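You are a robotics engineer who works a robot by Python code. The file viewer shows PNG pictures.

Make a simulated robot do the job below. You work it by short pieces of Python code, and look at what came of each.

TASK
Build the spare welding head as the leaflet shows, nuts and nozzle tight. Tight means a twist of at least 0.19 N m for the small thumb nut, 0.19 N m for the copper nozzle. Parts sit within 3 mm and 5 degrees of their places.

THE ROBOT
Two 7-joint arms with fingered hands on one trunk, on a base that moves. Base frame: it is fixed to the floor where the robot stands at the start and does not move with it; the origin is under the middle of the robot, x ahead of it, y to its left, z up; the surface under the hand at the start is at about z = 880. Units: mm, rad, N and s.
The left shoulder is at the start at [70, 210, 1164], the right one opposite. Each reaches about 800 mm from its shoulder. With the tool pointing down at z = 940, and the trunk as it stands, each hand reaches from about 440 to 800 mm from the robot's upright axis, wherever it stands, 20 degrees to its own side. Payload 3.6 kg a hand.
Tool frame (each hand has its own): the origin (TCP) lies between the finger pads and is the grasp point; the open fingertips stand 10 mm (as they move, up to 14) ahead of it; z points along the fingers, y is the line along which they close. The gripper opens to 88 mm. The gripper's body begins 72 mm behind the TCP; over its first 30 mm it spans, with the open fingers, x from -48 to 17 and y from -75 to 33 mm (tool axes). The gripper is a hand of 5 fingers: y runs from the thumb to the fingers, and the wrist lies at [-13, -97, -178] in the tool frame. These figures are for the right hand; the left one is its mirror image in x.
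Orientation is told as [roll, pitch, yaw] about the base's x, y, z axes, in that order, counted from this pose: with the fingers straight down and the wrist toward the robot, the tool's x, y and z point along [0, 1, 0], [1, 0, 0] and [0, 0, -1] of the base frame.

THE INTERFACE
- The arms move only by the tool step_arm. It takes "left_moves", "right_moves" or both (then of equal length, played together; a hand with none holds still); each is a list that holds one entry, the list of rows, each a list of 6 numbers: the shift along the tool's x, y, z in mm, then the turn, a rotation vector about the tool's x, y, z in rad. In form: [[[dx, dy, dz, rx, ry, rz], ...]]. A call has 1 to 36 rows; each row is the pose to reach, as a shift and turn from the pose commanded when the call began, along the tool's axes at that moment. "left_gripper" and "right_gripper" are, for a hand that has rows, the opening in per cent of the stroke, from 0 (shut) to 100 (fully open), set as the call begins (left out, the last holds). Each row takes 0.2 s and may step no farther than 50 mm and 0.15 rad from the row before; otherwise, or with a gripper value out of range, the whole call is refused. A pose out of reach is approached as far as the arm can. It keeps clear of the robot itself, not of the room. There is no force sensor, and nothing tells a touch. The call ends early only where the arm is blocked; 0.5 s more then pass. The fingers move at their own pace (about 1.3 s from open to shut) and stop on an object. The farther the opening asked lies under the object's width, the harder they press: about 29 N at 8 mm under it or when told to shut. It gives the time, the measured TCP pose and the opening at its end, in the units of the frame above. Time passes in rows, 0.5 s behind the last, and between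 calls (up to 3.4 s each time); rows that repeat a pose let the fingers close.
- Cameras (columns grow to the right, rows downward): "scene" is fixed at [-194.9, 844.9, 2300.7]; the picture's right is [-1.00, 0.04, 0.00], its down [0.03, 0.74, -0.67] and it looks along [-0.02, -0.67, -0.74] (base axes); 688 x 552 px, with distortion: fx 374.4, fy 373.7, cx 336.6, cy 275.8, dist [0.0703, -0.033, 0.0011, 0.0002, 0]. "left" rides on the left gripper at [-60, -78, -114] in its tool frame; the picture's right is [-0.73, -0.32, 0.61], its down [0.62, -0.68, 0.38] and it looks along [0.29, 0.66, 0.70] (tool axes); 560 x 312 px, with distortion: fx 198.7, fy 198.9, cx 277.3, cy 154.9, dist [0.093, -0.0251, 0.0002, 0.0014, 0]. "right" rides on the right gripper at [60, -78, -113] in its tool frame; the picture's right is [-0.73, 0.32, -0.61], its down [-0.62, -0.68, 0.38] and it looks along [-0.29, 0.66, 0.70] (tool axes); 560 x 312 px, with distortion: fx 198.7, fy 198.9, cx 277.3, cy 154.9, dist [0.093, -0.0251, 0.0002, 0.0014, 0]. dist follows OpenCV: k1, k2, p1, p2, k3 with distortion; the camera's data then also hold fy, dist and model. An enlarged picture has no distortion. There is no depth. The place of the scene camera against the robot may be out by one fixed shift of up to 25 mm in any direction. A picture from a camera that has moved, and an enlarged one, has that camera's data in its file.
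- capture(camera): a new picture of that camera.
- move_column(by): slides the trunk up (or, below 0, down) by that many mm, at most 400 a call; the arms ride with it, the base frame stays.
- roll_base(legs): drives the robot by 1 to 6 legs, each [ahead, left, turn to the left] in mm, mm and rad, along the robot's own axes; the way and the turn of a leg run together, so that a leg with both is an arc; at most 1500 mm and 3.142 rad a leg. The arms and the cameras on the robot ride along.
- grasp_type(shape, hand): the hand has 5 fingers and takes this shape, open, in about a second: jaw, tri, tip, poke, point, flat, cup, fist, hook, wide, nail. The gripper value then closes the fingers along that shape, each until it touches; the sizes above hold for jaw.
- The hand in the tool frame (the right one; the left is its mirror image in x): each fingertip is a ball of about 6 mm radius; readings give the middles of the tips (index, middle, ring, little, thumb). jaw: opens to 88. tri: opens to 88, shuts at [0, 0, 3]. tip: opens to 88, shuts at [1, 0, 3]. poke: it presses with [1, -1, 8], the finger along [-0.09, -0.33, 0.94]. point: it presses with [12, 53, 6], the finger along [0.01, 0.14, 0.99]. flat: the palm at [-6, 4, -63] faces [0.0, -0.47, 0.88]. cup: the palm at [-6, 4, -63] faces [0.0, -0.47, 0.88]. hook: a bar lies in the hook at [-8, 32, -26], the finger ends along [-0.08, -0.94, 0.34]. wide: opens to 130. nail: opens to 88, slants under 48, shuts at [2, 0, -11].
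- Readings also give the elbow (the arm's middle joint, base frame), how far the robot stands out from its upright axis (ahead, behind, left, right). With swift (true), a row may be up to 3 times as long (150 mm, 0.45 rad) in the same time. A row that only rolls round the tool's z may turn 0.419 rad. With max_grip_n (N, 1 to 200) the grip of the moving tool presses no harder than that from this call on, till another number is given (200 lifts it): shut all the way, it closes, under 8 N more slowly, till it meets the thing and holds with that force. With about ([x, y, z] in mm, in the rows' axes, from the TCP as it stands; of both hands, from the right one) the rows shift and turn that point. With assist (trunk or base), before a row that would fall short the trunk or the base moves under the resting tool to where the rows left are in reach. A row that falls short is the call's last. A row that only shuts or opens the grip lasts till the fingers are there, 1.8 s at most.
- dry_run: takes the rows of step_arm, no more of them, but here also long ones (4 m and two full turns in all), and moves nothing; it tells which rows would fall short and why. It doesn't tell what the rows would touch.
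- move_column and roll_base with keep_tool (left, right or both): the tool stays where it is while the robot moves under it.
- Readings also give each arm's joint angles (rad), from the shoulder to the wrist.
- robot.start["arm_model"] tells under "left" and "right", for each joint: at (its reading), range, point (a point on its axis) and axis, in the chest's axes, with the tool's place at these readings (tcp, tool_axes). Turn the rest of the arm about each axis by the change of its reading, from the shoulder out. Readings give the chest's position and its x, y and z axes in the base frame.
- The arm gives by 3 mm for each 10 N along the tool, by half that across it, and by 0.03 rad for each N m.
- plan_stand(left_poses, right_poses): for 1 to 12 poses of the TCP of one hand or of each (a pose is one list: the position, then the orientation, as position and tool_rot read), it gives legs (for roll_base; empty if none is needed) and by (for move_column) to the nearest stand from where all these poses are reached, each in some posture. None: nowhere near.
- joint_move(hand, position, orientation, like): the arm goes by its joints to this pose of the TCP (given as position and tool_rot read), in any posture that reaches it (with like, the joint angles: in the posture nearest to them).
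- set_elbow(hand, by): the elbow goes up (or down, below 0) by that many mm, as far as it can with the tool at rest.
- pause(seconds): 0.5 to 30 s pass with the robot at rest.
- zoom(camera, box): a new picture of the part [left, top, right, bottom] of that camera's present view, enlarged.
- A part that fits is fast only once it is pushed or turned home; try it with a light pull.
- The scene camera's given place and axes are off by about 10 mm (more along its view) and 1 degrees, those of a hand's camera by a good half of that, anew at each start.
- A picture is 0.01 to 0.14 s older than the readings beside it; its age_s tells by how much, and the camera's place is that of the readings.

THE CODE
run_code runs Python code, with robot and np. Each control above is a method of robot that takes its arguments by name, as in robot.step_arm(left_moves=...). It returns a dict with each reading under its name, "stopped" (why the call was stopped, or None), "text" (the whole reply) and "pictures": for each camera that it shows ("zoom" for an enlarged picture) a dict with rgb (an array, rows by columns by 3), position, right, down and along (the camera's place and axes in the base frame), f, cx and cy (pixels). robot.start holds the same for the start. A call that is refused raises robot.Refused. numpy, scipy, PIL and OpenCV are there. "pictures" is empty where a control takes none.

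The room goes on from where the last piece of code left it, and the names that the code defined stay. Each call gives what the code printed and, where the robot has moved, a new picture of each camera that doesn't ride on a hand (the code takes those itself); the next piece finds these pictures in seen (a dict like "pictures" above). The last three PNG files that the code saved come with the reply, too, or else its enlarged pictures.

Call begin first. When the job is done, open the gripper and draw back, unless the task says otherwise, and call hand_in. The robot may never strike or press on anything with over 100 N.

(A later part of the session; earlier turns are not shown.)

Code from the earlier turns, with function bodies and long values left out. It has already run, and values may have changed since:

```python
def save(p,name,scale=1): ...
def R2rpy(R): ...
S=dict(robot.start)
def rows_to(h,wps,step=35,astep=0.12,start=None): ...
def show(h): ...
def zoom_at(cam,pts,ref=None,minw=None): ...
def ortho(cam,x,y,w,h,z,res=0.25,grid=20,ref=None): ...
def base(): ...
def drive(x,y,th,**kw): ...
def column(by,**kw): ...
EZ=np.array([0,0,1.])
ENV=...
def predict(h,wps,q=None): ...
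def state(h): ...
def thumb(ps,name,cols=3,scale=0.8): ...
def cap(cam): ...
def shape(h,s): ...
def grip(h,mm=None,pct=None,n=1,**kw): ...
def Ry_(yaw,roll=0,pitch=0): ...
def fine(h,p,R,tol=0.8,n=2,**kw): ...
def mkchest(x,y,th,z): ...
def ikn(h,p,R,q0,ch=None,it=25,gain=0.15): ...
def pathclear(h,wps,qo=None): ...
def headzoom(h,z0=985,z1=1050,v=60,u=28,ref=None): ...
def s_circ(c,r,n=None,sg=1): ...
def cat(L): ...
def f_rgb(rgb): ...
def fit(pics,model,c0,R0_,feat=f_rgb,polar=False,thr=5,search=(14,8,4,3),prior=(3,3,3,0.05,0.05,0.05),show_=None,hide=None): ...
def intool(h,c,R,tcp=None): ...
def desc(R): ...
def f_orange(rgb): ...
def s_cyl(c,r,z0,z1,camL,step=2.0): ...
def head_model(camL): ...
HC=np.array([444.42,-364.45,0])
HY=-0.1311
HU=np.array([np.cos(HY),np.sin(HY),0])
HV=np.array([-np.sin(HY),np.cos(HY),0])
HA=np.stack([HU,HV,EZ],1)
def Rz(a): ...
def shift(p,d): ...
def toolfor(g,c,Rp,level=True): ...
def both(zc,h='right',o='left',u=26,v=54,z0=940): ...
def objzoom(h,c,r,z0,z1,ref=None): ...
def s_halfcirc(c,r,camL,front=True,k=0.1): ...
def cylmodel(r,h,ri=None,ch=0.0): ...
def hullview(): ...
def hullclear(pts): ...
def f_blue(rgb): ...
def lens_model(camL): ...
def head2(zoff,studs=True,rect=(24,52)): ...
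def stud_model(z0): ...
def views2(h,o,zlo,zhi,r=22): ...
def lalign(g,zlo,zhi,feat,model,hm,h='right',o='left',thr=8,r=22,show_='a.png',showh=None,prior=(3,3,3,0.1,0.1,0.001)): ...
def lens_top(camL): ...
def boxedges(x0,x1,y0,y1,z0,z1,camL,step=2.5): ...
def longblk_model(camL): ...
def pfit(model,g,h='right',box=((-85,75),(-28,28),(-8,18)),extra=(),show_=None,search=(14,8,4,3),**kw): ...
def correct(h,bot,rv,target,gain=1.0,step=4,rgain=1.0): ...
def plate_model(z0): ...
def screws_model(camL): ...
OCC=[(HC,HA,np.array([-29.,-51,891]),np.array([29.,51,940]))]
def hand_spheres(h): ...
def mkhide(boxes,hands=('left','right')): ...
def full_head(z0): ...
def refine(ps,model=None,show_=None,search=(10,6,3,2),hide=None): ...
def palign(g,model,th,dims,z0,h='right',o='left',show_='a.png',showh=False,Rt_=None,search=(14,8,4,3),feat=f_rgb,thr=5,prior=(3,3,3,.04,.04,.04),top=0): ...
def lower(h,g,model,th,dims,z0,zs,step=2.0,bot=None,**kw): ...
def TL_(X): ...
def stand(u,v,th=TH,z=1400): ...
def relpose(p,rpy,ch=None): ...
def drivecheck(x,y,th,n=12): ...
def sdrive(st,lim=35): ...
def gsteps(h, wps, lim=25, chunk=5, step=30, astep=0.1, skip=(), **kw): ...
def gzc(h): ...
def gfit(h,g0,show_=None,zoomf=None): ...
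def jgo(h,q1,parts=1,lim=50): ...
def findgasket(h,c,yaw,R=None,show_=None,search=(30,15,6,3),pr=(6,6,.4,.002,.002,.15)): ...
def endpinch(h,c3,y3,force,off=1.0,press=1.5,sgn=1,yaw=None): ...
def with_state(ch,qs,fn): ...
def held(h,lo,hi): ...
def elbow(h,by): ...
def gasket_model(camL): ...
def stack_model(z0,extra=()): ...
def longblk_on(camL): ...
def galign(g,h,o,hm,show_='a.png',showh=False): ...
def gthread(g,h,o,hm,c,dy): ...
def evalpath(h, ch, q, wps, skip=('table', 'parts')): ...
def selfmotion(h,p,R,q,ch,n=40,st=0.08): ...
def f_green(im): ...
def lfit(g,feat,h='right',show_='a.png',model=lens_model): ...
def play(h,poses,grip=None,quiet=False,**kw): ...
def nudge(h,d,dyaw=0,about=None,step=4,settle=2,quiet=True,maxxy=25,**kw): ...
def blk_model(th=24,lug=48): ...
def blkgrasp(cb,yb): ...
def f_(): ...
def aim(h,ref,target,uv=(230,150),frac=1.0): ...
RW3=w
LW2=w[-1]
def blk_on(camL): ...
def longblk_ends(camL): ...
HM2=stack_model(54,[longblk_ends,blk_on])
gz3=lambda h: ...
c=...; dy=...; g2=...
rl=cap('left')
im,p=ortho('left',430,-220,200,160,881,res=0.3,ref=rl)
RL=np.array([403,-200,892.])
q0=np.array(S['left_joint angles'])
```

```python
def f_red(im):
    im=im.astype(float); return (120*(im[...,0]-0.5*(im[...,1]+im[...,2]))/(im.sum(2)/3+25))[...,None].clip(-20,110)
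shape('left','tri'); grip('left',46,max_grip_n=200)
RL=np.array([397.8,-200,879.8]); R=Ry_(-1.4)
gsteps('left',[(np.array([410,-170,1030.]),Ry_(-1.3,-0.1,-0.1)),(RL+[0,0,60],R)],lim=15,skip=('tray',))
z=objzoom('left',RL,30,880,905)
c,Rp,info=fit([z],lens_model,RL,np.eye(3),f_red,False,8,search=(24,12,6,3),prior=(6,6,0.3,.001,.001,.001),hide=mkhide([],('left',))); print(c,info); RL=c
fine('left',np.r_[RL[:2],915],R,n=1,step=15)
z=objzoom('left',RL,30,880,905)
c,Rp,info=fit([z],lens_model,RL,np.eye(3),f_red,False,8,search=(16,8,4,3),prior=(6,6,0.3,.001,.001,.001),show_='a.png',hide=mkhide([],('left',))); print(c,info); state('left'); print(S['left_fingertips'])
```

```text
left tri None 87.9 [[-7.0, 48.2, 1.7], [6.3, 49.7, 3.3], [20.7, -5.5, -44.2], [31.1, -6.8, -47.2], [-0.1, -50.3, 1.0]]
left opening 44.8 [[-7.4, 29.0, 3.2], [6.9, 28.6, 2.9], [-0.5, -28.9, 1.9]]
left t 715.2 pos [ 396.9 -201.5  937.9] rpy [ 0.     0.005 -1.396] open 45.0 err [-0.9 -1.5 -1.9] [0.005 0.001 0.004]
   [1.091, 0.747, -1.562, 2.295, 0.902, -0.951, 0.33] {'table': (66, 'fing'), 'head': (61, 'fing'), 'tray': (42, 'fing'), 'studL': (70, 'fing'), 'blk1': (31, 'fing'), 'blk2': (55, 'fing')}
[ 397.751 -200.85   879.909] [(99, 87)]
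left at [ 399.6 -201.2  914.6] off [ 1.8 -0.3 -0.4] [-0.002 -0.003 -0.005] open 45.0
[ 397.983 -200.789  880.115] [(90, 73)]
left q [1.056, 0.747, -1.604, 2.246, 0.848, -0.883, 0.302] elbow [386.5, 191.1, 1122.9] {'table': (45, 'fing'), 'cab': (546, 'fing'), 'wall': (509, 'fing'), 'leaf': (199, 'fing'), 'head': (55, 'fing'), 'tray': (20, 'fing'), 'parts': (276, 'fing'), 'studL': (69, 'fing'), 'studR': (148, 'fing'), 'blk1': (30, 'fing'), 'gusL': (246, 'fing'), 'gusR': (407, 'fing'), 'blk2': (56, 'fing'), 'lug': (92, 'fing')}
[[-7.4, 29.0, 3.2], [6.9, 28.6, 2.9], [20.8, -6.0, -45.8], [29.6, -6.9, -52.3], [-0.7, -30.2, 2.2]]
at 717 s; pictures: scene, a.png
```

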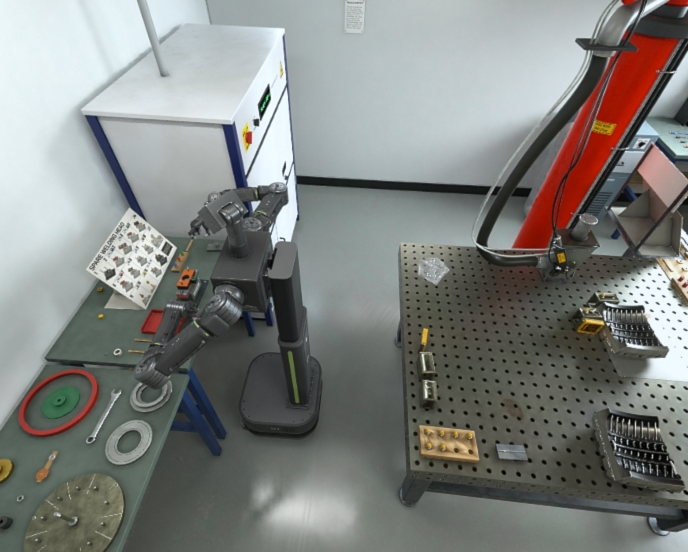

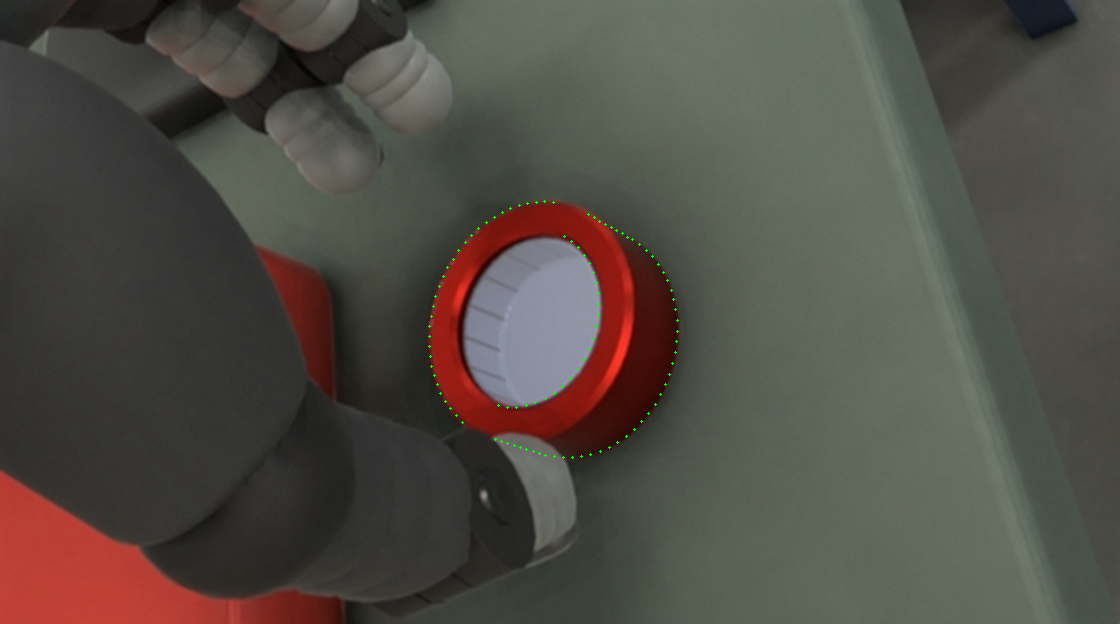

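```python
def f_red(im):
    im=im.astype(float); return (1.6*(100*(im[...,0]-1.9*im[...,1])/(im[...,0]+15)).clip(10,60))[...,None]
def lalign2(g,zlo,zhi,feat,model,hm,h='right',o='left',thr=8,r=22,show_='a.png',prior=(3,3,3,0.1,0.1,0.001),cen=None,search=(24,12,6,3),rad=18,ht=15):
    rh,ro=cap(h),cap(o); cen=HC if cen is None else cen
    big=lambda hh,ref:zoom_at(hh,[HC+HU*a+HV*b+EZ*c for a in(-46,30) for b in(-78,78) for c in(925,1000)],ref)
    a,A,b,B=objzoom(h,cen,r,zlo,zhi,rh),big(h,rh),objzoom(o,cen,r,zlo,zhi,ro),big(o,ro)
    tt,Rt=a['tcp']; c0=tt+Rt@g[0]
    hd=mkhide(OCC+[(c0,np.eye(3),np.array([-rad,-rad,-1.]),np.array([rad,rad,ht]))])
    dh=refine([A],hm,hide=hd); do=refine([B],hm,hide=hd)
    c,Rp,info=fit([shift(a,dh),shift(b,do)],model,c0+dh,Rt@g[1],feat,False,thr,search=search,prior=prior,show_=show_,hide=mkhide([]))
    print('bottom centre',(c-cen*[1,1,0]).round(2),'tilt',Rp[:2,2].round(3),info,'open',S[h+'_opening'],'t',S['t'])
    return c,Rp,intool(h,c-dh,Rp,(tt,Rt))
tg=HC*[1,1,0]+[-0.15,-0.45,0]
pt=np.r_[397.9,-200.8,891.8]
fine('left',pt+[0,0,8],R,n=1,step=8); fine('left',pt,R,n=1,step=4)
grip('left',pct=0,n=4,max_grip_n=5); held('left',25,37)
g=(np.array([0,0,12.]),np.diag([1.,-1,-1]))
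Rl=Ry_(-0.98)
ps=rows_to('left',[(pt+[0,0,4],R,2),(pt+[0,0,30],R,13)]); play('left',ps,quiet=True); held('left',24,37)
w=[(pt+[0,-10,140],Ry_(-1.3)),(np.r_[425,-280,1052],Ry_(-1.1)),(np.r_[tg[:2],1050],Rl),(np.r_[tg[:2],1020],Rl,15)]
ps=rows_to('left',w,step=35); play('left',ps+[ps[-1]]*2); held('left',24,37)
c,Rp,g=lalign2(g,1002,1026,f_red,lens_model,HM2,'left','right',show_=None); assert np.linalg.norm((tg-c)[:2])<5
nudge('left',np.r_[0.9*(tg-c)[:2],996.5-c[2]],step=5)
c,Rp,g=lalign2(g,992,1014,f_red,lens_model,HM2,'left','right'); print(g[0])
```

```text
left at [ 398.6 -200.2  900.4] off [0.7 0.6 0.6] [-0.003 -0.004  0.001] open 45.0
left at [ 396.6 -200.3  891.2] off [-1.3  0.5 -0.6] [-0.001  0.005  0.004] open 45.0
left opening 29.7 [[-7.7, 18.7, 3.2], [7.6, 20.1, 2.4], [0.3, -21.7, 1.6]]
  opening 29.7 t 722.0
  opening 28.9 t 723.5
left t 726.6 pos [ 446.6 -365.2 1017.6] rpy [-0.005  0.011 -0.975] open 26.4 err [ 2.3 -0.3 -2.4] [0.006 0.01  0.005]
  opening 26.4 t 726.6
  cam shift [-0.33 -0.21 -0.86] [(742, 538)]
  cam shift [ 0.42 -0.   -0.85] [(699, 511)]
bottom centre [   2.91   -0.71 1003.55] tilt [-0.011 -0.014] [(54, 37), (66, 51)] open 26.4 t 726.6
  cam shift [ 0.61 -1.16 -0.96] [(714, 515)]
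  cam shift [ 0.47 -0.07 -0.75] [(686, 508)]
bottom centre [ -0.16  -0.69 996.38] tilt [-0.014 -0.031] [(49, 23), (73, 56)] open 26.4 t 727.5
[ 2.233 -0.474 13.551]
at 728 s; pictures: scene, a.png
```

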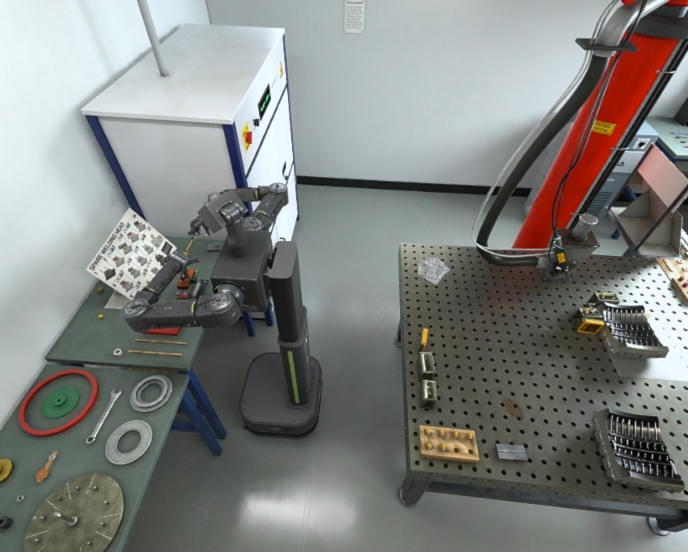

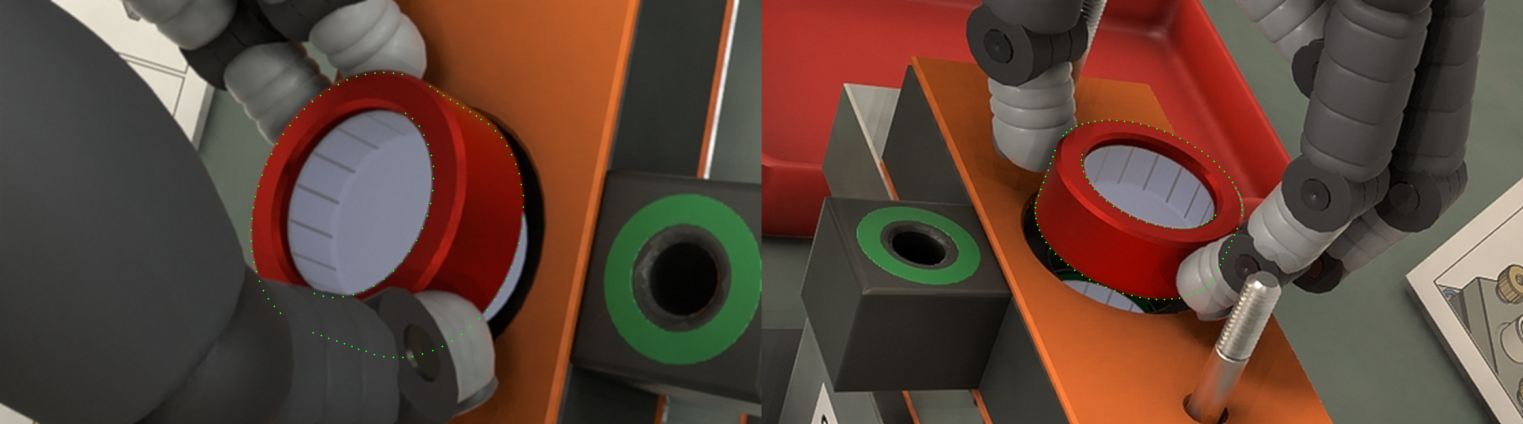

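```python
nudge('left',[0,0.2,-5.2],step=1.5); show('left')
grip('left',38,n=4)
nudge('left',[0,0,22],step=8)
rl,rr=cap('left'),cap('right')
def stackshift(h,ref,hm,extra=()):
    A=zoom_at(h,[HC+HU*a+HV*b+EZ*c for a in(-46,30) for b in(-78,78) for c in(925,1000)],ref); return refine([A],hm,hide=mkhide(OCC+list(extra)))
dl,dr=stackshift('left',rl,HM2),stackshift('right',rr,HM2)
a,b=objzoom('left',HC,22,988,1005,rl),objzoom('right',HC,22,988,1005,rr)
c,Rp,info=fit([shift(a,dl),shift(b,dr)],lens_top,np.r_[tg[:2],989],np.eye(3),f_red,False,8,search=(16,8,4,3),prior=(3,3,3,.1,.1,.001),show_='a.png',hide=mkhide([]))
print(c-HC,Rp[:2,2],info)
```

```text
left t 728.8 pos [ 441.2 -365.7 1006.8] rpy [-0.005  0.01  -0.976] open 26.4 err [-0.3 -1.2 -1. ] [0.006 0.01  0.004]
left opening 38.4 [[-8.4, 24.7, 3.8], [6.6, 26.7, 4.1], [-1.3, -27.1, 3.1]]
  cam shift [ 0.82 -0.63 -1.97] [(785, 565)]
  cam shift [ 0.61  0.11 -1.11] [(772, 554)]
[  0.467   0.116 987.712] [-0.024 -0.013] [(43, 35), (67, 53)]
at 732 s; pictures: scene, a.png
```

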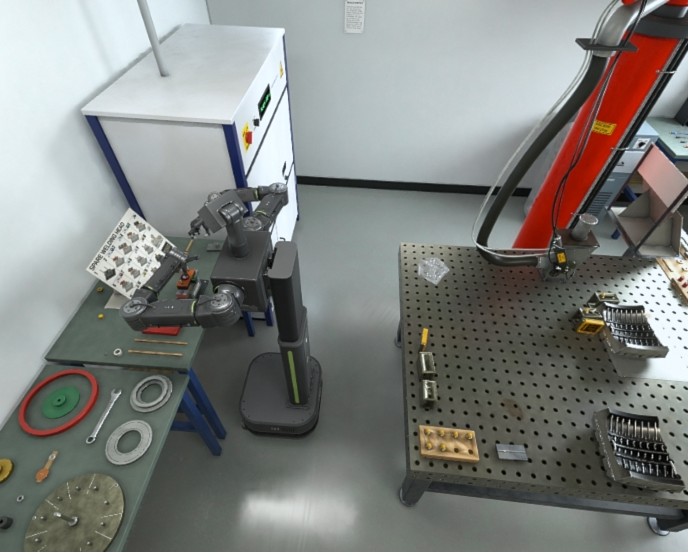

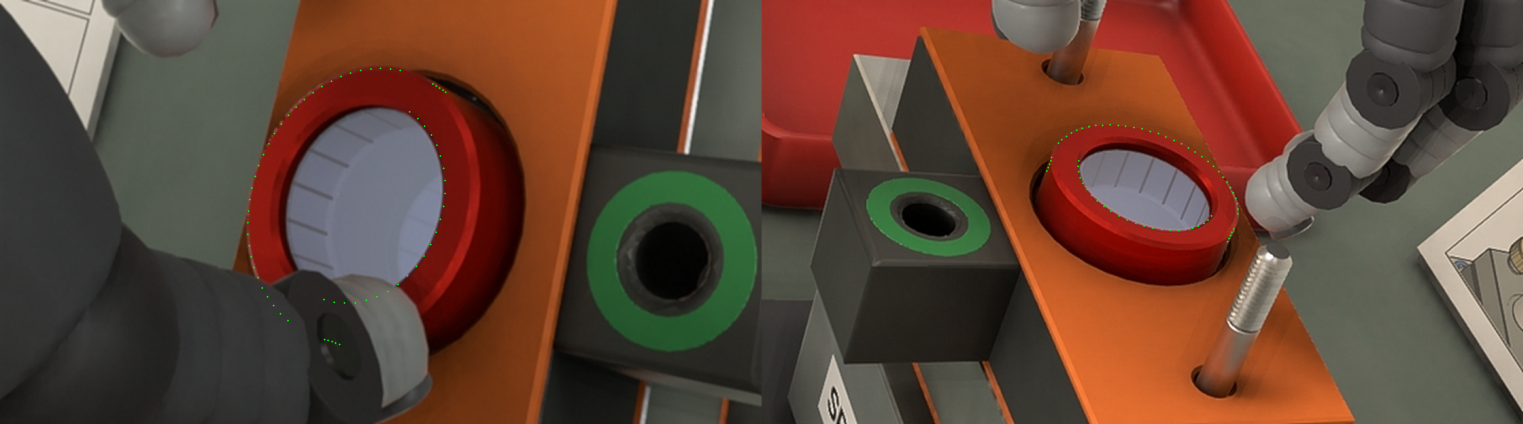

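```python
nudge('left',[0,0,45],step=20)
gsteps('left',[(np.array([450,-260,1110.]),Ry_(-1.0,-0.2,-0.2)),LW2])
ENV['blk2']=(HC*[1,1,0],HA,[-24,-52,968],[24,52,1003])
TP=np.array([380,-685,892.]); q0=np.array(S['right_joint angles'])
for st in[(*base(),S['chest position'][2]),(*base(),1330),stand(-347,538,-0.115,1260),stand(-347,538,-0.115,1330),stand(-280,600,-0.115,1330)]:
    ch=mkchest(*st); q,ep,er=ikn('right',*RW3,q0,ch)
    r_=evalpath('right',ch,q,[(np.array([400,-600,1040.]),Ry_(-0.3)),(TP+[0,0,100],Ry_(-1.57)),(TP,Ry_(-1.57)),(TP+[0,0,100],Ry_(-1.57)),(np.r_[HC[:2],1060],Ry_(HY)),(np.r_[HC[:2],1005],Ry_(HY))])
    print(np.round(st,2),r_ and (r_[:3],r_[3][2].round(2),r_[3][-1].round(2)))
```

```text
left t 737.4 pos [ 437.4 -121.6 1128.7] rpy [-0.5   -0.445 -0.998] open 38.2 err [-2.6 -1.6 -1.3] [0.004 0.003 0.002]
   [1.216, 1.344, -1.306, 2.356, 2.105, -0.482, -0.222] {}
[  59.3  -173.9    -0.11 1253.6 ] (({'cab': 38, 'studL': 27, 'studR': 8, 'blk1': 44, 'blk2': 10, 'lug': 39}, 0.0, np.float64(0.75)), array([-1.04,  2.06,  0.18,  1.97,  0.89, -1.14,  2.6 ]), array([-1.02,  2.48,  0.65,  2.46,  0.69, -1.1 ,  2.08]))
[  59.3  -173.9    -0.11 1330.  ] (({'cab': 28, 'studL': 27, 'studR': 8, 'blk1': 44, 'blk2': 10, 'lug': 39}, 0.0, np.float64(0.48)), array([ 1.47,  1.18, -2.37,  1.78,  0.72, -1.2 ,  2.55]), array([ 1.69,  0.75, -2.33,  2.35,  0.44, -1.22,  2.  ]))
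[  -2.37 -171.14   -0.12 1260.  ] None
[  -2.37 -171.14   -0.12 1330.  ] (({'cab': 47, 'studL': 27, 'studR': 8, 'blk1': 44, 'blk2': 10, 'lug': 39}, 0.01, np.float64(0.48)), array([ 1.4 ,  1.04, -2.23,  1.57,  0.84, -1.18,  2.43]), array([ 1.68,  0.71, -2.24,  2.13,  0.56, -1.09,  1.86]))
[  71.3  -117.23   -0.12 1330.  ] (({'cab': 58, 'studL': 27, 'studR': 8, 'blk1': 44, 'blk2': 10, 'lug': 39}, 0.04, np.float64(0.51)), array([ 1.34,  1.3 , -2.2 ,  1.67,  0.69, -1.11,  2.37]), array([ 1.49,  1.1 , -2.11,  2.38,  0.38, -1.17,  1.68]))
at 737 s; pictures: scene
```

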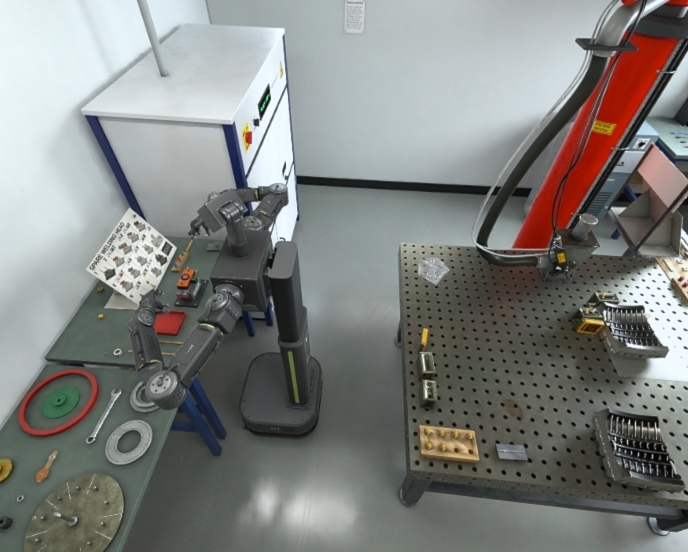

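```python
st=stand(-338,545,-0.115); drive(*st[:3],keep_tool='both'); column(1340-S['chest position'][2],keep_tool='both'); state('right'); state('left')
shape('right','jaw'); grip('right',64,max_grip_n=200)
w=[(np.array([385,-590,1030.]),Ry_(0.1)),(np.array([370,-640,985.]),Ry_(-0.5))]
gsteps('right',w,lim=22,skip=('parts',))
r=cap('right'); save(r,'a.png',2)
im,p=ortho('right',380,-685,130,160,896,res=0.22,ref=r); im.save('b.png'); save(p,'c.png',2)
```

```text
base [   7.2   -162.8     -0.116] None
chest [8.1, -164.4, 1340.1] None
right q [1.789, 1.632, -2.149, 1.962, 2.342, -0.597, -0.937] elbow [23.9, -685.8, 1325.7] {'table': (220, 'fing'), 'cab': (64, 'fore'), 'wall': (476, 'fing'), 'leaf': (261, 'fing'), 'head': (194, 'fing'), 'tray': (321, 'fing'), 'parts': (175, 'fing'), 'studL': (206, 'fing'), 'studR': (135, 'fing'), 'blk1': (157, 'fing'), 'gusL': (288, 'fing'), 'gusR': (224, 'fing'), 'blk2': (146, 'fing'), 'lug': (182, 'fing')}
left q [0.993, 1.161, -1.297, 2.084, 2.175, -0.464, -0.543] elbow [261.4, 290.0, 1263.5] {'table': (255, 'fing'), 'cab': (662, 'fing'), 'wall': (474, 'fing'), 'leaf': (294, 'fing'), 'head': (269, 'fing'), 'tray': (230, 'fing'), 'parts': (455, 'fing'), 'studL': (219, 'fing'), 'studR': (291, 'fing'), 'blk1': (231, 'fing'), 'gusL': (302, 'fing'), 'gusR': (502, 'fing'), 'blk2': (226, 'fing'), 'lug': (264, 'fing')}
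right jaw None 80.6 [[3.9, 47.5, 3.2], [-8.4, 43.8, 3.5], [-23.7, 41.9, 2.1], [-36.6, 39.6, -12.3], [1.4, -48.7, 2.1]]
right opening 64.2 [[5.0, 37.1, 3.4], [-8.5, 39.2, 2.7], [0.7, -39.3, 2.5]]
right t 748.1 pos [ 369.6 -639.1  985.5] rpy [ 0.    -0.004 -0.5  ] open 64.7 err [-0.4  0.9  0.5] [-0.002 -0.004 -0.   ]
   [1.522, 1.552, -2.147, 2.044, 0.468, -0.782, 1.47] {'parts': (70, 'fing')}
at 748 s; pictures: scene, a.png, b.png, c.png
```

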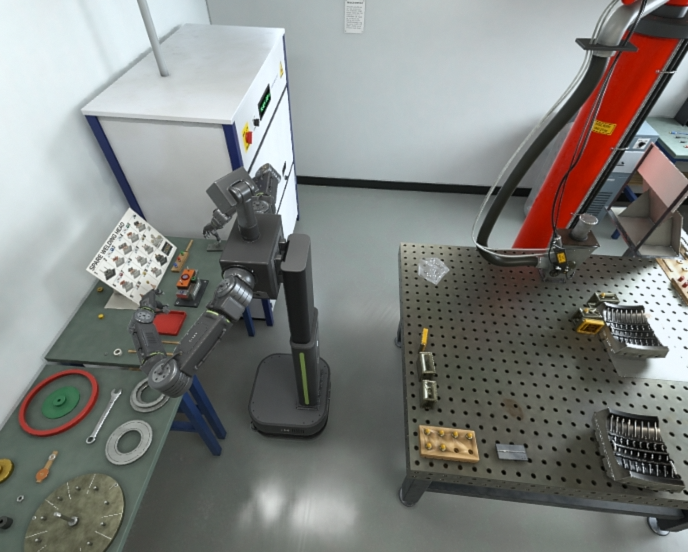

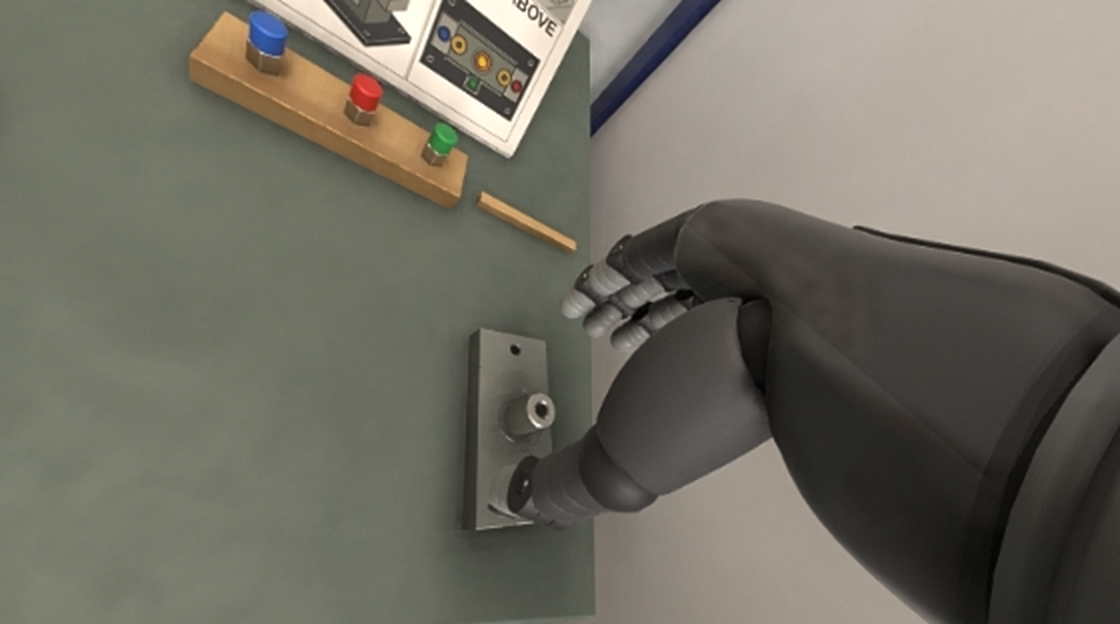

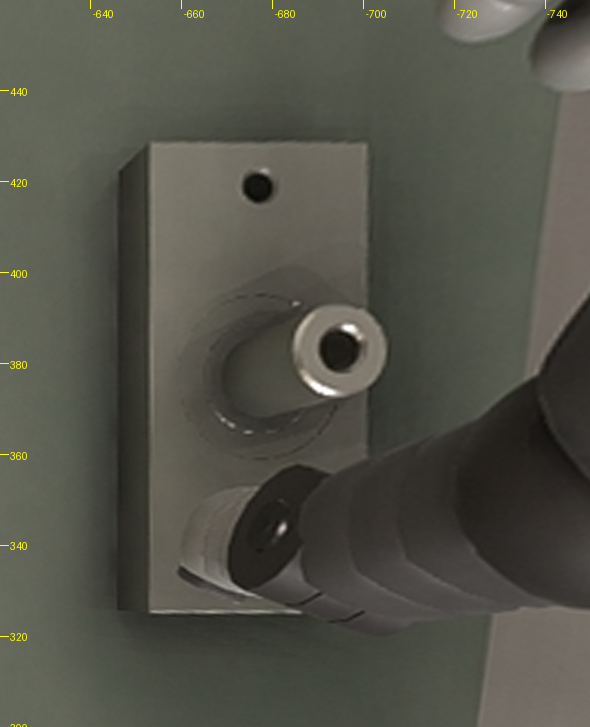

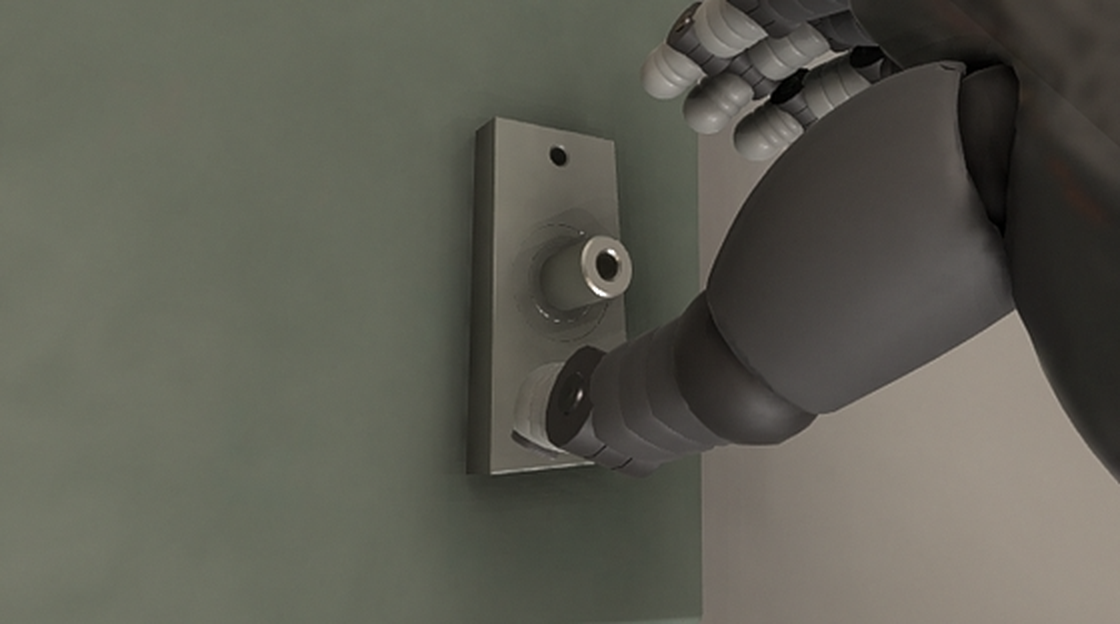

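```python
def top_model(th=14,sr=9,sh=25,hole=4.0):
    def m(camL):
        L=boxedges(-24,24,-52,52,-th,0,camL)+[s_circ([0,42,0],3.6),s_circ([0,-42,0],3.6),s_cyl((0,0),sr,1,sh-1,camL,1.5),s_halfcirc([0,0,sh-0.7],sr,camL,False),s_circ([0,0,sh],hole)]
        X,T=cat(L)
        # drop points hidden behind the stub
        D=camL[None]-X; t=np.clip(-(X[:,:2]*D[:,:2]).sum(1)/(D[:,:2]**2).sum(1),0,1); Q=X+t[:,None]*D
        k=~((np.linalg.norm(Q[:,:2],axis=1)<sr+1)&(Q[:,2]<sh+4)&(np.linalg.norm(X[:,:2],axis=1)>sr+3))
        return X[k],T[k]
    return m
z=objzoom('right',[377,-677],55,880,920,r)
for th,sr,sh in[(13,9,25),(14,9,25),(15,9,25),(16,9,25),(15,9,24),(15,9,26),(15,8.5,25),(15,9.5,25)]:
    c,Rp,info=fit([z],top_model(th,sr,sh),[377,-677,879.8+th],Rz(-np.pi/2),search=(14,8,4,3),prior=(5,5,3,.01,.01,.05),hide=mkhide([],('right',)),show_='a.png' if (th,sr,sh)==(15,9,25) else None)
    print(th,sr,sh,c,desc(Rp),info)
```

```text
13 9 25 [ 377.01  -677.038  895.311] yaw -1.5725 tilt [-0.002 -0.003] [(222, 168)]
14 9 25 [ 377.014 -677.033  895.309] yaw -1.5730 tilt [-0.002 -0.004] [(223, 209)]
15 9 25 [ 377.12  -677.41   894.955] yaw -1.5706 tilt [-0.003  0.002] [(223, 206)]
16 9 25 [ 377.231 -677.784  894.567] yaw -1.5684 tilt [-0.005  0.007] [(224, 205)]
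15 9 24 [ 377.044 -677.16   895.488] yaw -1.5736 tilt [ 0.002 -0.004] [(222, 195)]
15 9 26 [ 377.232 -677.694  894.361] yaw -1.5687 tilt [-0.007  0.006] [(225, 200)]
15 8.5 25 [ 377.045 -677.321  895.125] yaw -1.5712 tilt [-0.002  0.001] [(225, 189)]
15 9.5 25 [ 377.184 -677.526  894.711] yaw -1.5701 tilt [-0.004  0.004] [(226, 187)]
at 748 s; pictures: a.png
```

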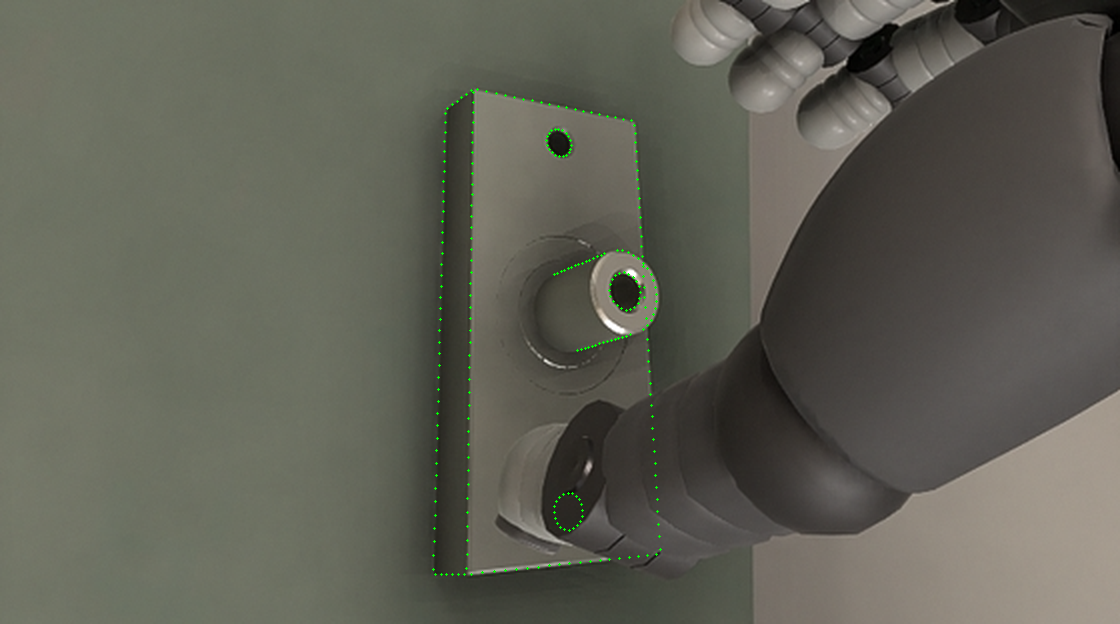

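```python
TM=top_model(14.5,9,25); ct=np.array([377.05,-677.2,894.6]); yt=-1.572
R=Ry_(yt); pt=ct+6*R[:,0]; pt[2]=892
w=[(np.array([378,-665,955.]),Ry_(-0.9)),(pt+[0,0,50],R),(pt+[0,0,25],R)]
print(pathclear('right',w),predict('right',w)['q'])
gsteps('right',w,lim=22,skip=('parts','table'),chunk=4)
z=objzoom('right',ct,55,880,920)
c,Rp,info=fit([z],TM,ct,Rz(yt),search=(14,8,4,3),prior=(5,5,2,.005,.005,.05),hide=mkhide([],('right',)),show_='a.png'); print(c,desc(Rp),info)
```

```text
({'table': 23, 'cab': 52, 'wall': 436, 'leaf': 181, 'head': 175, 'tray': 320, 'parts': -22, 'studL': 225, 'studR': 144, 'blk1': 138, 'gusL': 292, 'gusR': 165, 'blk2': 143, 'lug': 184, 'arm': 311, 'torso': 261, 'headcam': 217}, np.float64(0.0)) [ 1.34  1.12 -2.1   1.64  0.79 -1.26  2.38]
right t 752.3 pos [ 383.9 -677.6  915.5] rpy [ 0.002  0.006 -1.57 ] open 64.7 err [ 0.9 -0.4 -1.5] [ 0.006 -0.002  0.002]
   [1.323, 1.134, -2.068, 1.66, 0.778, -1.271, 2.375] {'table': (46, 'fing'), 'cab': (56, 'upper'), 'parts': (1, 'fing')}
[ 375.912 -678.812  895.167] yaw -1.5771 tilt [0.001 0.002] [(157, 126)]
at 752 s; pictures: scene, a.png
```

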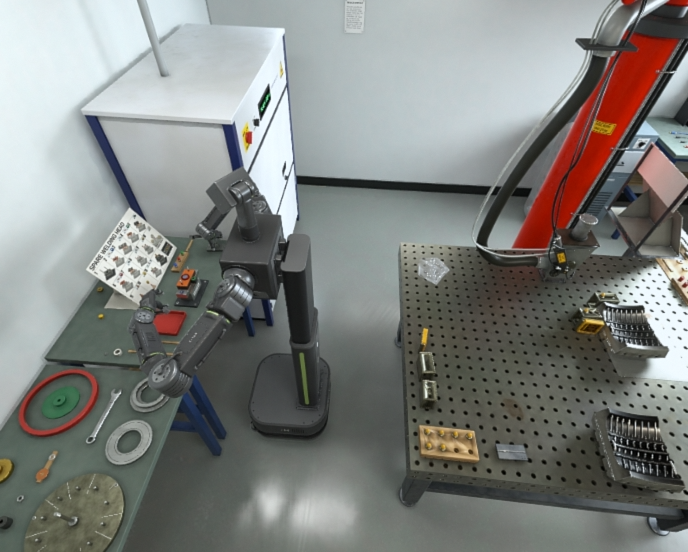

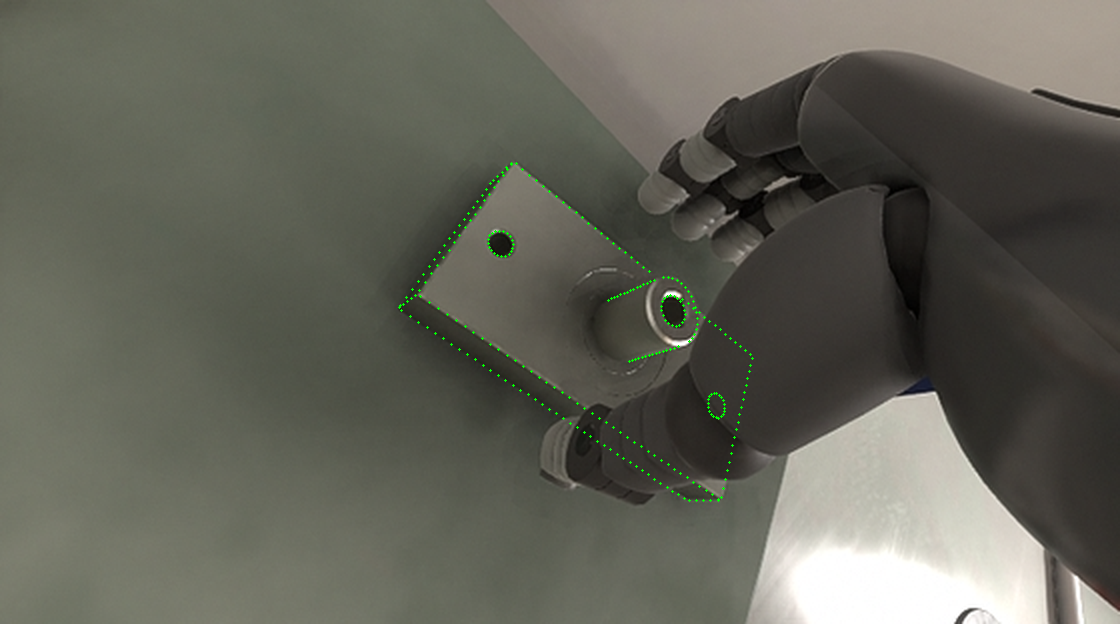

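```python
ct=np.array([376.3,-678.3,894.5]); yt=-1.575; R=Ry_(yt); pt=ct+6*R[:,0]; pt[2]=890.8
fine('right',pt+[0,0,7],R,n=1,step=8); fine('right',pt,R,n=1,step=4)
grip('right',pct=0,n=3,max_grip_n=200); held('right',40,52); print(S['right_fingertips'])
g=intool('right',ct,Rz(yt)); bxT=((-58,48),(-28,28),(-28,12))
g=pfit(TM,g,'right',box=bxT,hide=mkhide([],('right',)))
nudge('right',[0,0,10],step=2.5); held('right',40,52)
g=pfit(TM,g,'right',box=bxT,hide=mkhide([],('right',)))
ps=rows_to('right',[(pt+[15,45,14],Ry_(-1.1)),(pt+[25,90,14],Ry_(-0.6))],step=15,astep=0.08); play('right',ps+[ps[-1]]*2); held('right',40,52)
g=pfit(TM,g,'right',box=bxT,hide=mkhide([],('right',)),show_='a.png'); state('right')
```

```text
right at [ 382.7 -678.3  898.6] off [0.4 0.  0.8] [-0.005 -0.001 -0.005] open 64.7
right at [ 382.6 -679.2  890.8] off [ 0.3 -0.9  0. ] [-0.005  0.001  0.006] open 64.7
right opening 34.2 [[5.1, 26.2, 2.9], [-8.9, 25.7, 2.8], [2.1, -27.6, 3.4]]
  opening 34.2 t 757.3
Traceback (most recent call last):
  File "code169", line 3, in <module>
    grip('right',pct=0,n=3,max_grip_n=200); held('right',40,52); print(S['right_fingertips'])
                                            ~~~~^^^^^^^^^^^^^^^
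  File "code109", line 3, in held
    o=S[h+'_opening']; print('  opening',o,'t',S['t']); assert lo<o<hi,'lost it'
                                                               ^^^^^^^
AssertionError: lost it
at 757 s; pictures: scene
```

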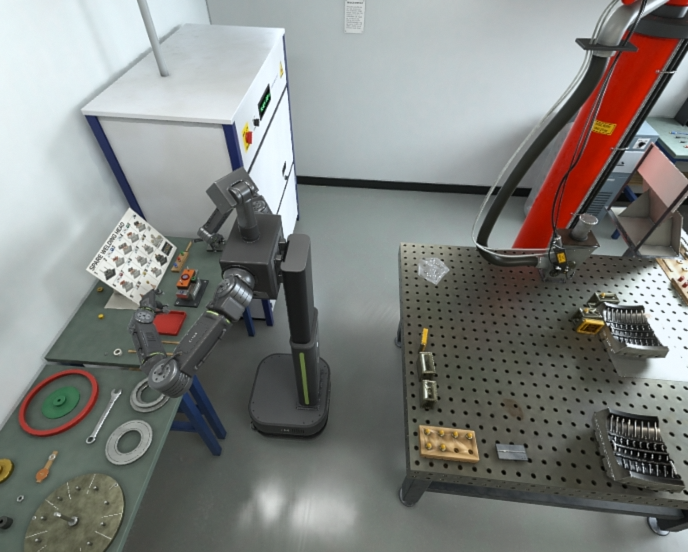

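```python
def gap(h): F=np.array(S[h+'_fingertips']); return round(float(F[:2,1].mean()-F[4,1]),1)
print(S['right_fingertips'],gap('right'))
g=intool('right',ct,Rz(yt)); bxT=((-58,48),(-28,28),(-28,12))
g=pfit(TM,g,'right',box=bxT,hide=mkhide([],('right',)))
nudge('right',[0,0,10],step=2.5); print(gap('right')); assert gap('right')>50
g=pfit(TM,g,'right',box=bxT,hide=mkhide([],('right',)))
ps=rows_to('right',[(pt+[15,45,14],Ry_(-1.1)),(pt+[25,90,14],Ry_(-0.6))],step=15,astep=0.08); play('right',ps+[ps[-1]]*2); print(gap('right'))
g=pfit(TM,g,'right',box=bxT,hide=mkhide([],('right',)),show_='a.png'); state('right')
```

```text
[[5.1, 26.2, 2.9], [-8.9, 25.7, 2.8], [-22.8, 25.7, -0.2], [-36.6, 20.5, -9.6], [2.1, -27.6, 3.4]] 53.5
in hand [-5.98 -1.27 -3.81] [-0.    -0.004  0.049] tilt [0.004 0.   ] [(144, 112)] open 34.2
54.4
in hand [-4.88 -0.73 -5.01] [ 0.003  0.013 -0.03 ] tilt [-0.009 -0.002] [(151, 128)] open 34.0
right t 762.0 pos [ 407.2 -591.   904.8] rpy [-0.005  0.002 -0.601] open 34.0 err [-0.1 -2.7  0. ] [-0.003  0.004 -0.001]
54.4
in hand [-7.33 -0.84 -3.57] [-0.     0.001 -0.004] tilt [ 0.004 -0.01 ] [(153, 121)] open 34.0
right q [1.274, 1.19, -2.108, 1.859, 0.29, -0.894, 1.92] elbow [144.8, -669.3, 1284.6] {'table': (34, 'fing'), 'cab': (53, 'upper'), 'wall': (449, 'fing'), 'leaf': (151, 'fing'), 'head': (93, 'cam'), 'tray': (235, 'cam'), 'parts': (-11, 'fing'), 'studL': (156, 'cam'), 'studR': (77, 'cam'), 'blk1': (58, 'cam'), 'gusL': (286, 'cam'), 'gusR': (180, 'fing'), 'blk2': (65, 'cam'), 'lug': (102, 'cam')}
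at 762 s; pictures: scene, a.png
```

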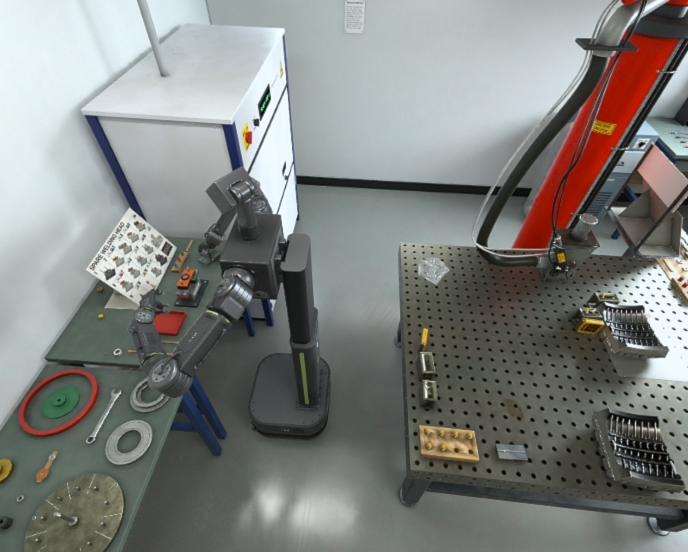

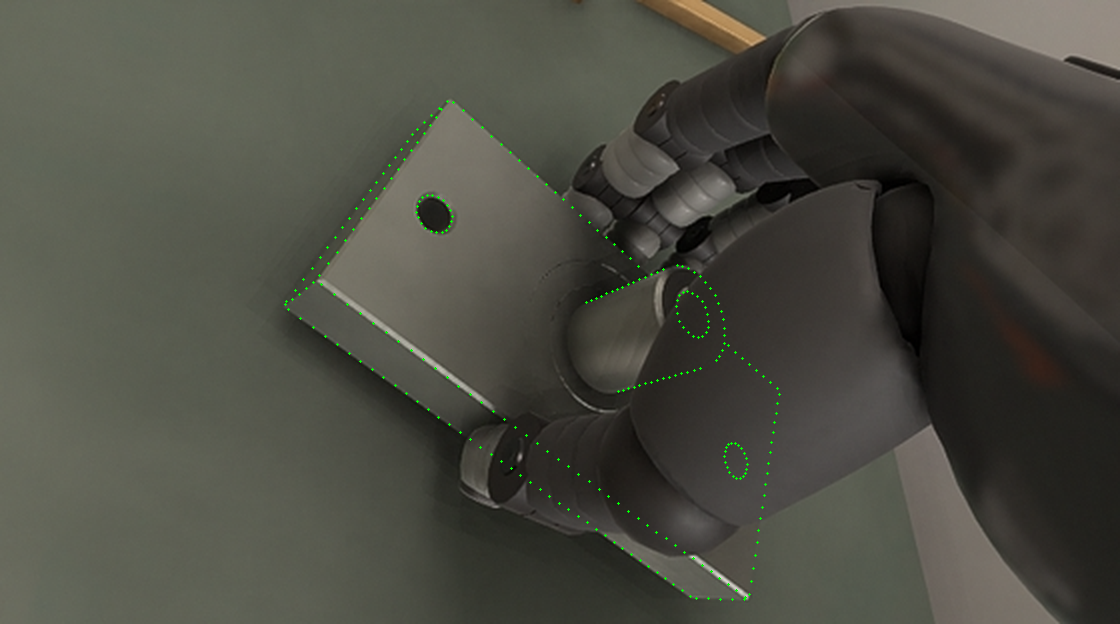

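```python
pt,Rt=toolfor(g,np.r_[HC[:2],1049],HA,level=False); print(pt,R2rpy(Rt))
w=[(np.array([420,-560,990.]),Ry_(-0.3)),(np.array([430,-500,1055.]),Ry_(-0.15)),(pt+[0,0,6],Rt),(pt,Rt)]
print(pathclear('right',w),predict('right',w)['q'])
ok=gsteps('right',w,chunk=7,step=32,astep=0.1,lim=12,skip=('parts','table')); assert gap('right')>50
g=pfit(TM,g,'right',box=bxT,hide=mkhide([],('right',)))
_fh=full_head
full_head=lambda z0:HM2
bot,rv,g2=palign(g,TM,14.5,(24,52),54,h='right',o='left',top=25)
```

```text
[ 446.08  -357.3   1045.355] [-0.01  -0.007 -0.11 ]
({'table': 32, 'cab': 49, 'wall': 424, 'leaf': 138, 'head': 90, 'tray': 153, 'parts': -13, 'studL': 26, 'studR': 18, 'blk1': 66, 'gusL': 153, 'gusR': 156, 'blk2': 33, 'lug': 38, 'arm': 118, 'torso': 144, 'headcam': 217}, np.float64(0.1)) [ 1.56  0.84 -1.99  2.23  0.6  -1.24  1.67]
right t 765.6 pos [ 445.9 -356.6 1044.7] rpy [-0.008 -0.004 -0.108] open 33.5 err [-0.2  0.7 -0.7] [0.003 0.003 0.002]
   [1.515, 0.84, -1.963, 2.224, 0.576, -1.246, 1.653] {'studL': (45, 'fing'), 'studR': (43, 'fing'), 'blk2': (52, 'fing'), 'lug': (74, 'fing')}
in hand [-8.18 -1.31 -5.76] [ 0.002  0.019 -0.029] tilt [ 0.003 -0.022] [(151, 122)] open 33.5
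  cam shift [ 0.35 -0.86 -0.66] [(582, 440)]
  cam shift [-0.58 -0.04 -1.33] [(723, 469), (167, 88)]
bottom [  -0.1    -1.04 1034.67] need rot [-0.009  0.001 -0.028] [(150, 114), (175, 87)] holes [array([  -1.14,   -1.07, 1035.07]), array([   1.21,   -1.03, 1034.26])] open 33.5
at 766 s; pictures: scene, a.png
```

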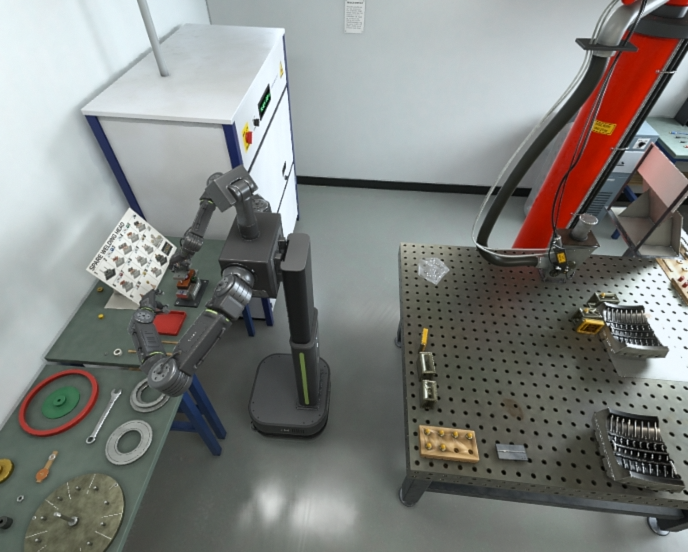

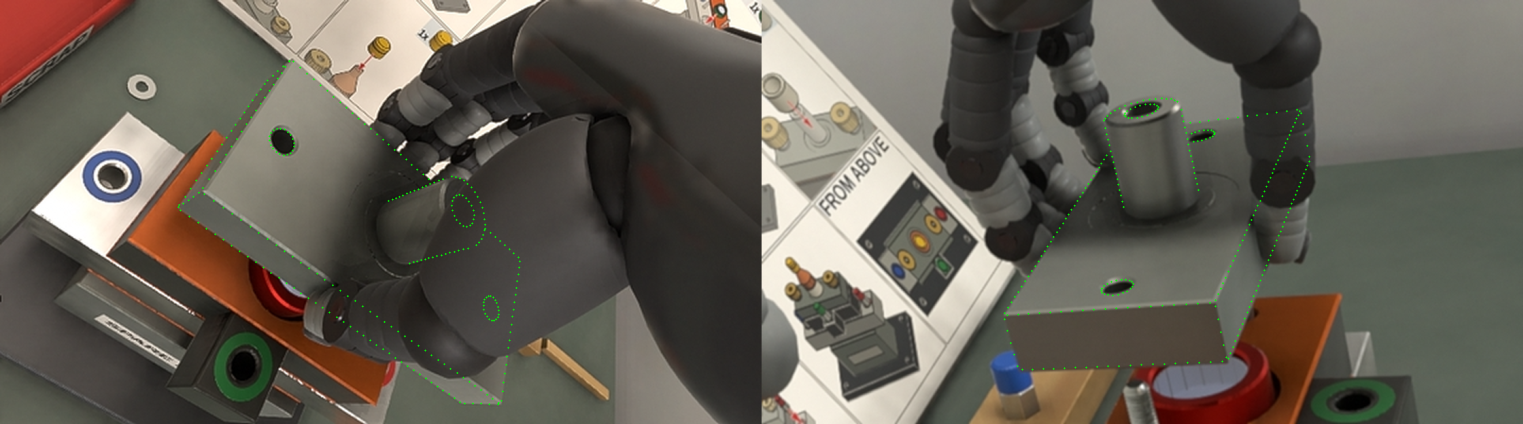

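```python
for i in range(4):
    correct('right',bot,rv,np.r_[HC[:2],1028.7],gain=0.85,step=2,rgain=0.85 if i==0 else 0.6)
    bot,rv,g2=palign(g2,TM,14.5,(24,52),54,h='right',o='left',top=25,show_=None)
    if np.linalg.norm((bot-HC)[:2])+42*abs(rv[2])<0.85: break
assert np.linalg.norm((bot-HC)[:2])+42*abs(rv[2])<1.2
bot,rv,g2=lower('right',g2,TM,14.5,(24,52),54,[1021,1006],step=1.5,bot=bot,top=25)
```

```text
cam shift [ 0.22 -0.45 -0.73] [(566, 446)]
  cam shift [-0.59 -0.03 -1.31] [(694, 455), (198, 90)]
bottom [  -1.31   -1.12 1028.21] need rot [ 0.    -0.002  0.014] [(151, 117), (179, 94)] holes [array([  -0.56,   -1.29, 1028.19]), array([  -1.73,   -1.28, 1028.24])] open 33.5
  cam shift [-0.15 -1.03  0.18] [(555, 431)]
  cam shift [-0.57 -0.07 -1.32] [(692, 454), (191, 89)]
bottom [  -0.64   -0.44 1028.72] need rot [-0.002  0.008  0.012] [(145, 108), (173, 82)] holes [array([  -0.08,   -0.52, 1028.84]), array([  -1.08,   -0.51, 1028.61])] open 33.5
  cam shift [ 0.35 -0.7  -1.17] [(564, 428)]
  cam shift [-0.61 -0.19 -1.36] [(691, 458), (189, 93)]
bottom [   0.63   -0.11 1028.41] need rot [-0.001 -0.002  0.003] [(156, 115), (181, 98)] holes [array([   0.75,   -0.03, 1028.43]), array([   0.52,   -0.03, 1028.39])] open 33.5
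right t 770.3 pos [ 447. -357. 1031.] rpy [-0.018  0.    -0.113] open 33.5 err [-0.9 -2.  -1.4] [0.002 0.003 0.006]
  cam shift [ 0.28 -2.44  0.32] [(554, 424)]
  cam shift [-0.59  0.11 -1.12] [(649, 434), (177, 97)]
bottom [   0.29   -0.81 1020.41] need rot [-0.002 -0.003  0.004] [(154, 122), (181, 91)] holes [array([   0.58,   -0.76, 1020.46]), array([   0.2 ,   -0.76, 1020.36])] open 33.5
right t 772.8 pos [ 446.  -357.6 1017.6] rpy [-0.018 -0.002 -0.115] open 33.5 err [-1.9 -2.6 -0.3] [0.002 0.001 0.004]
  cam shift [ 0.16 -1.09  0.2 ] [(490, 358)]
  cam shift [-0.59  0.17 -0.85] [(589, 396), (201, 127)]
bottom [  -0.42   -0.42 1006.9 ] need rot [-0.001  0.002  0.004] [(152, 120), (202, 108)] holes [array([  -0.17,   -0.47, 1006.95]), array([  -0.55,   -0.47, 1006.85])] open 33.5
at 773 s; pictures: scene, a.png
```

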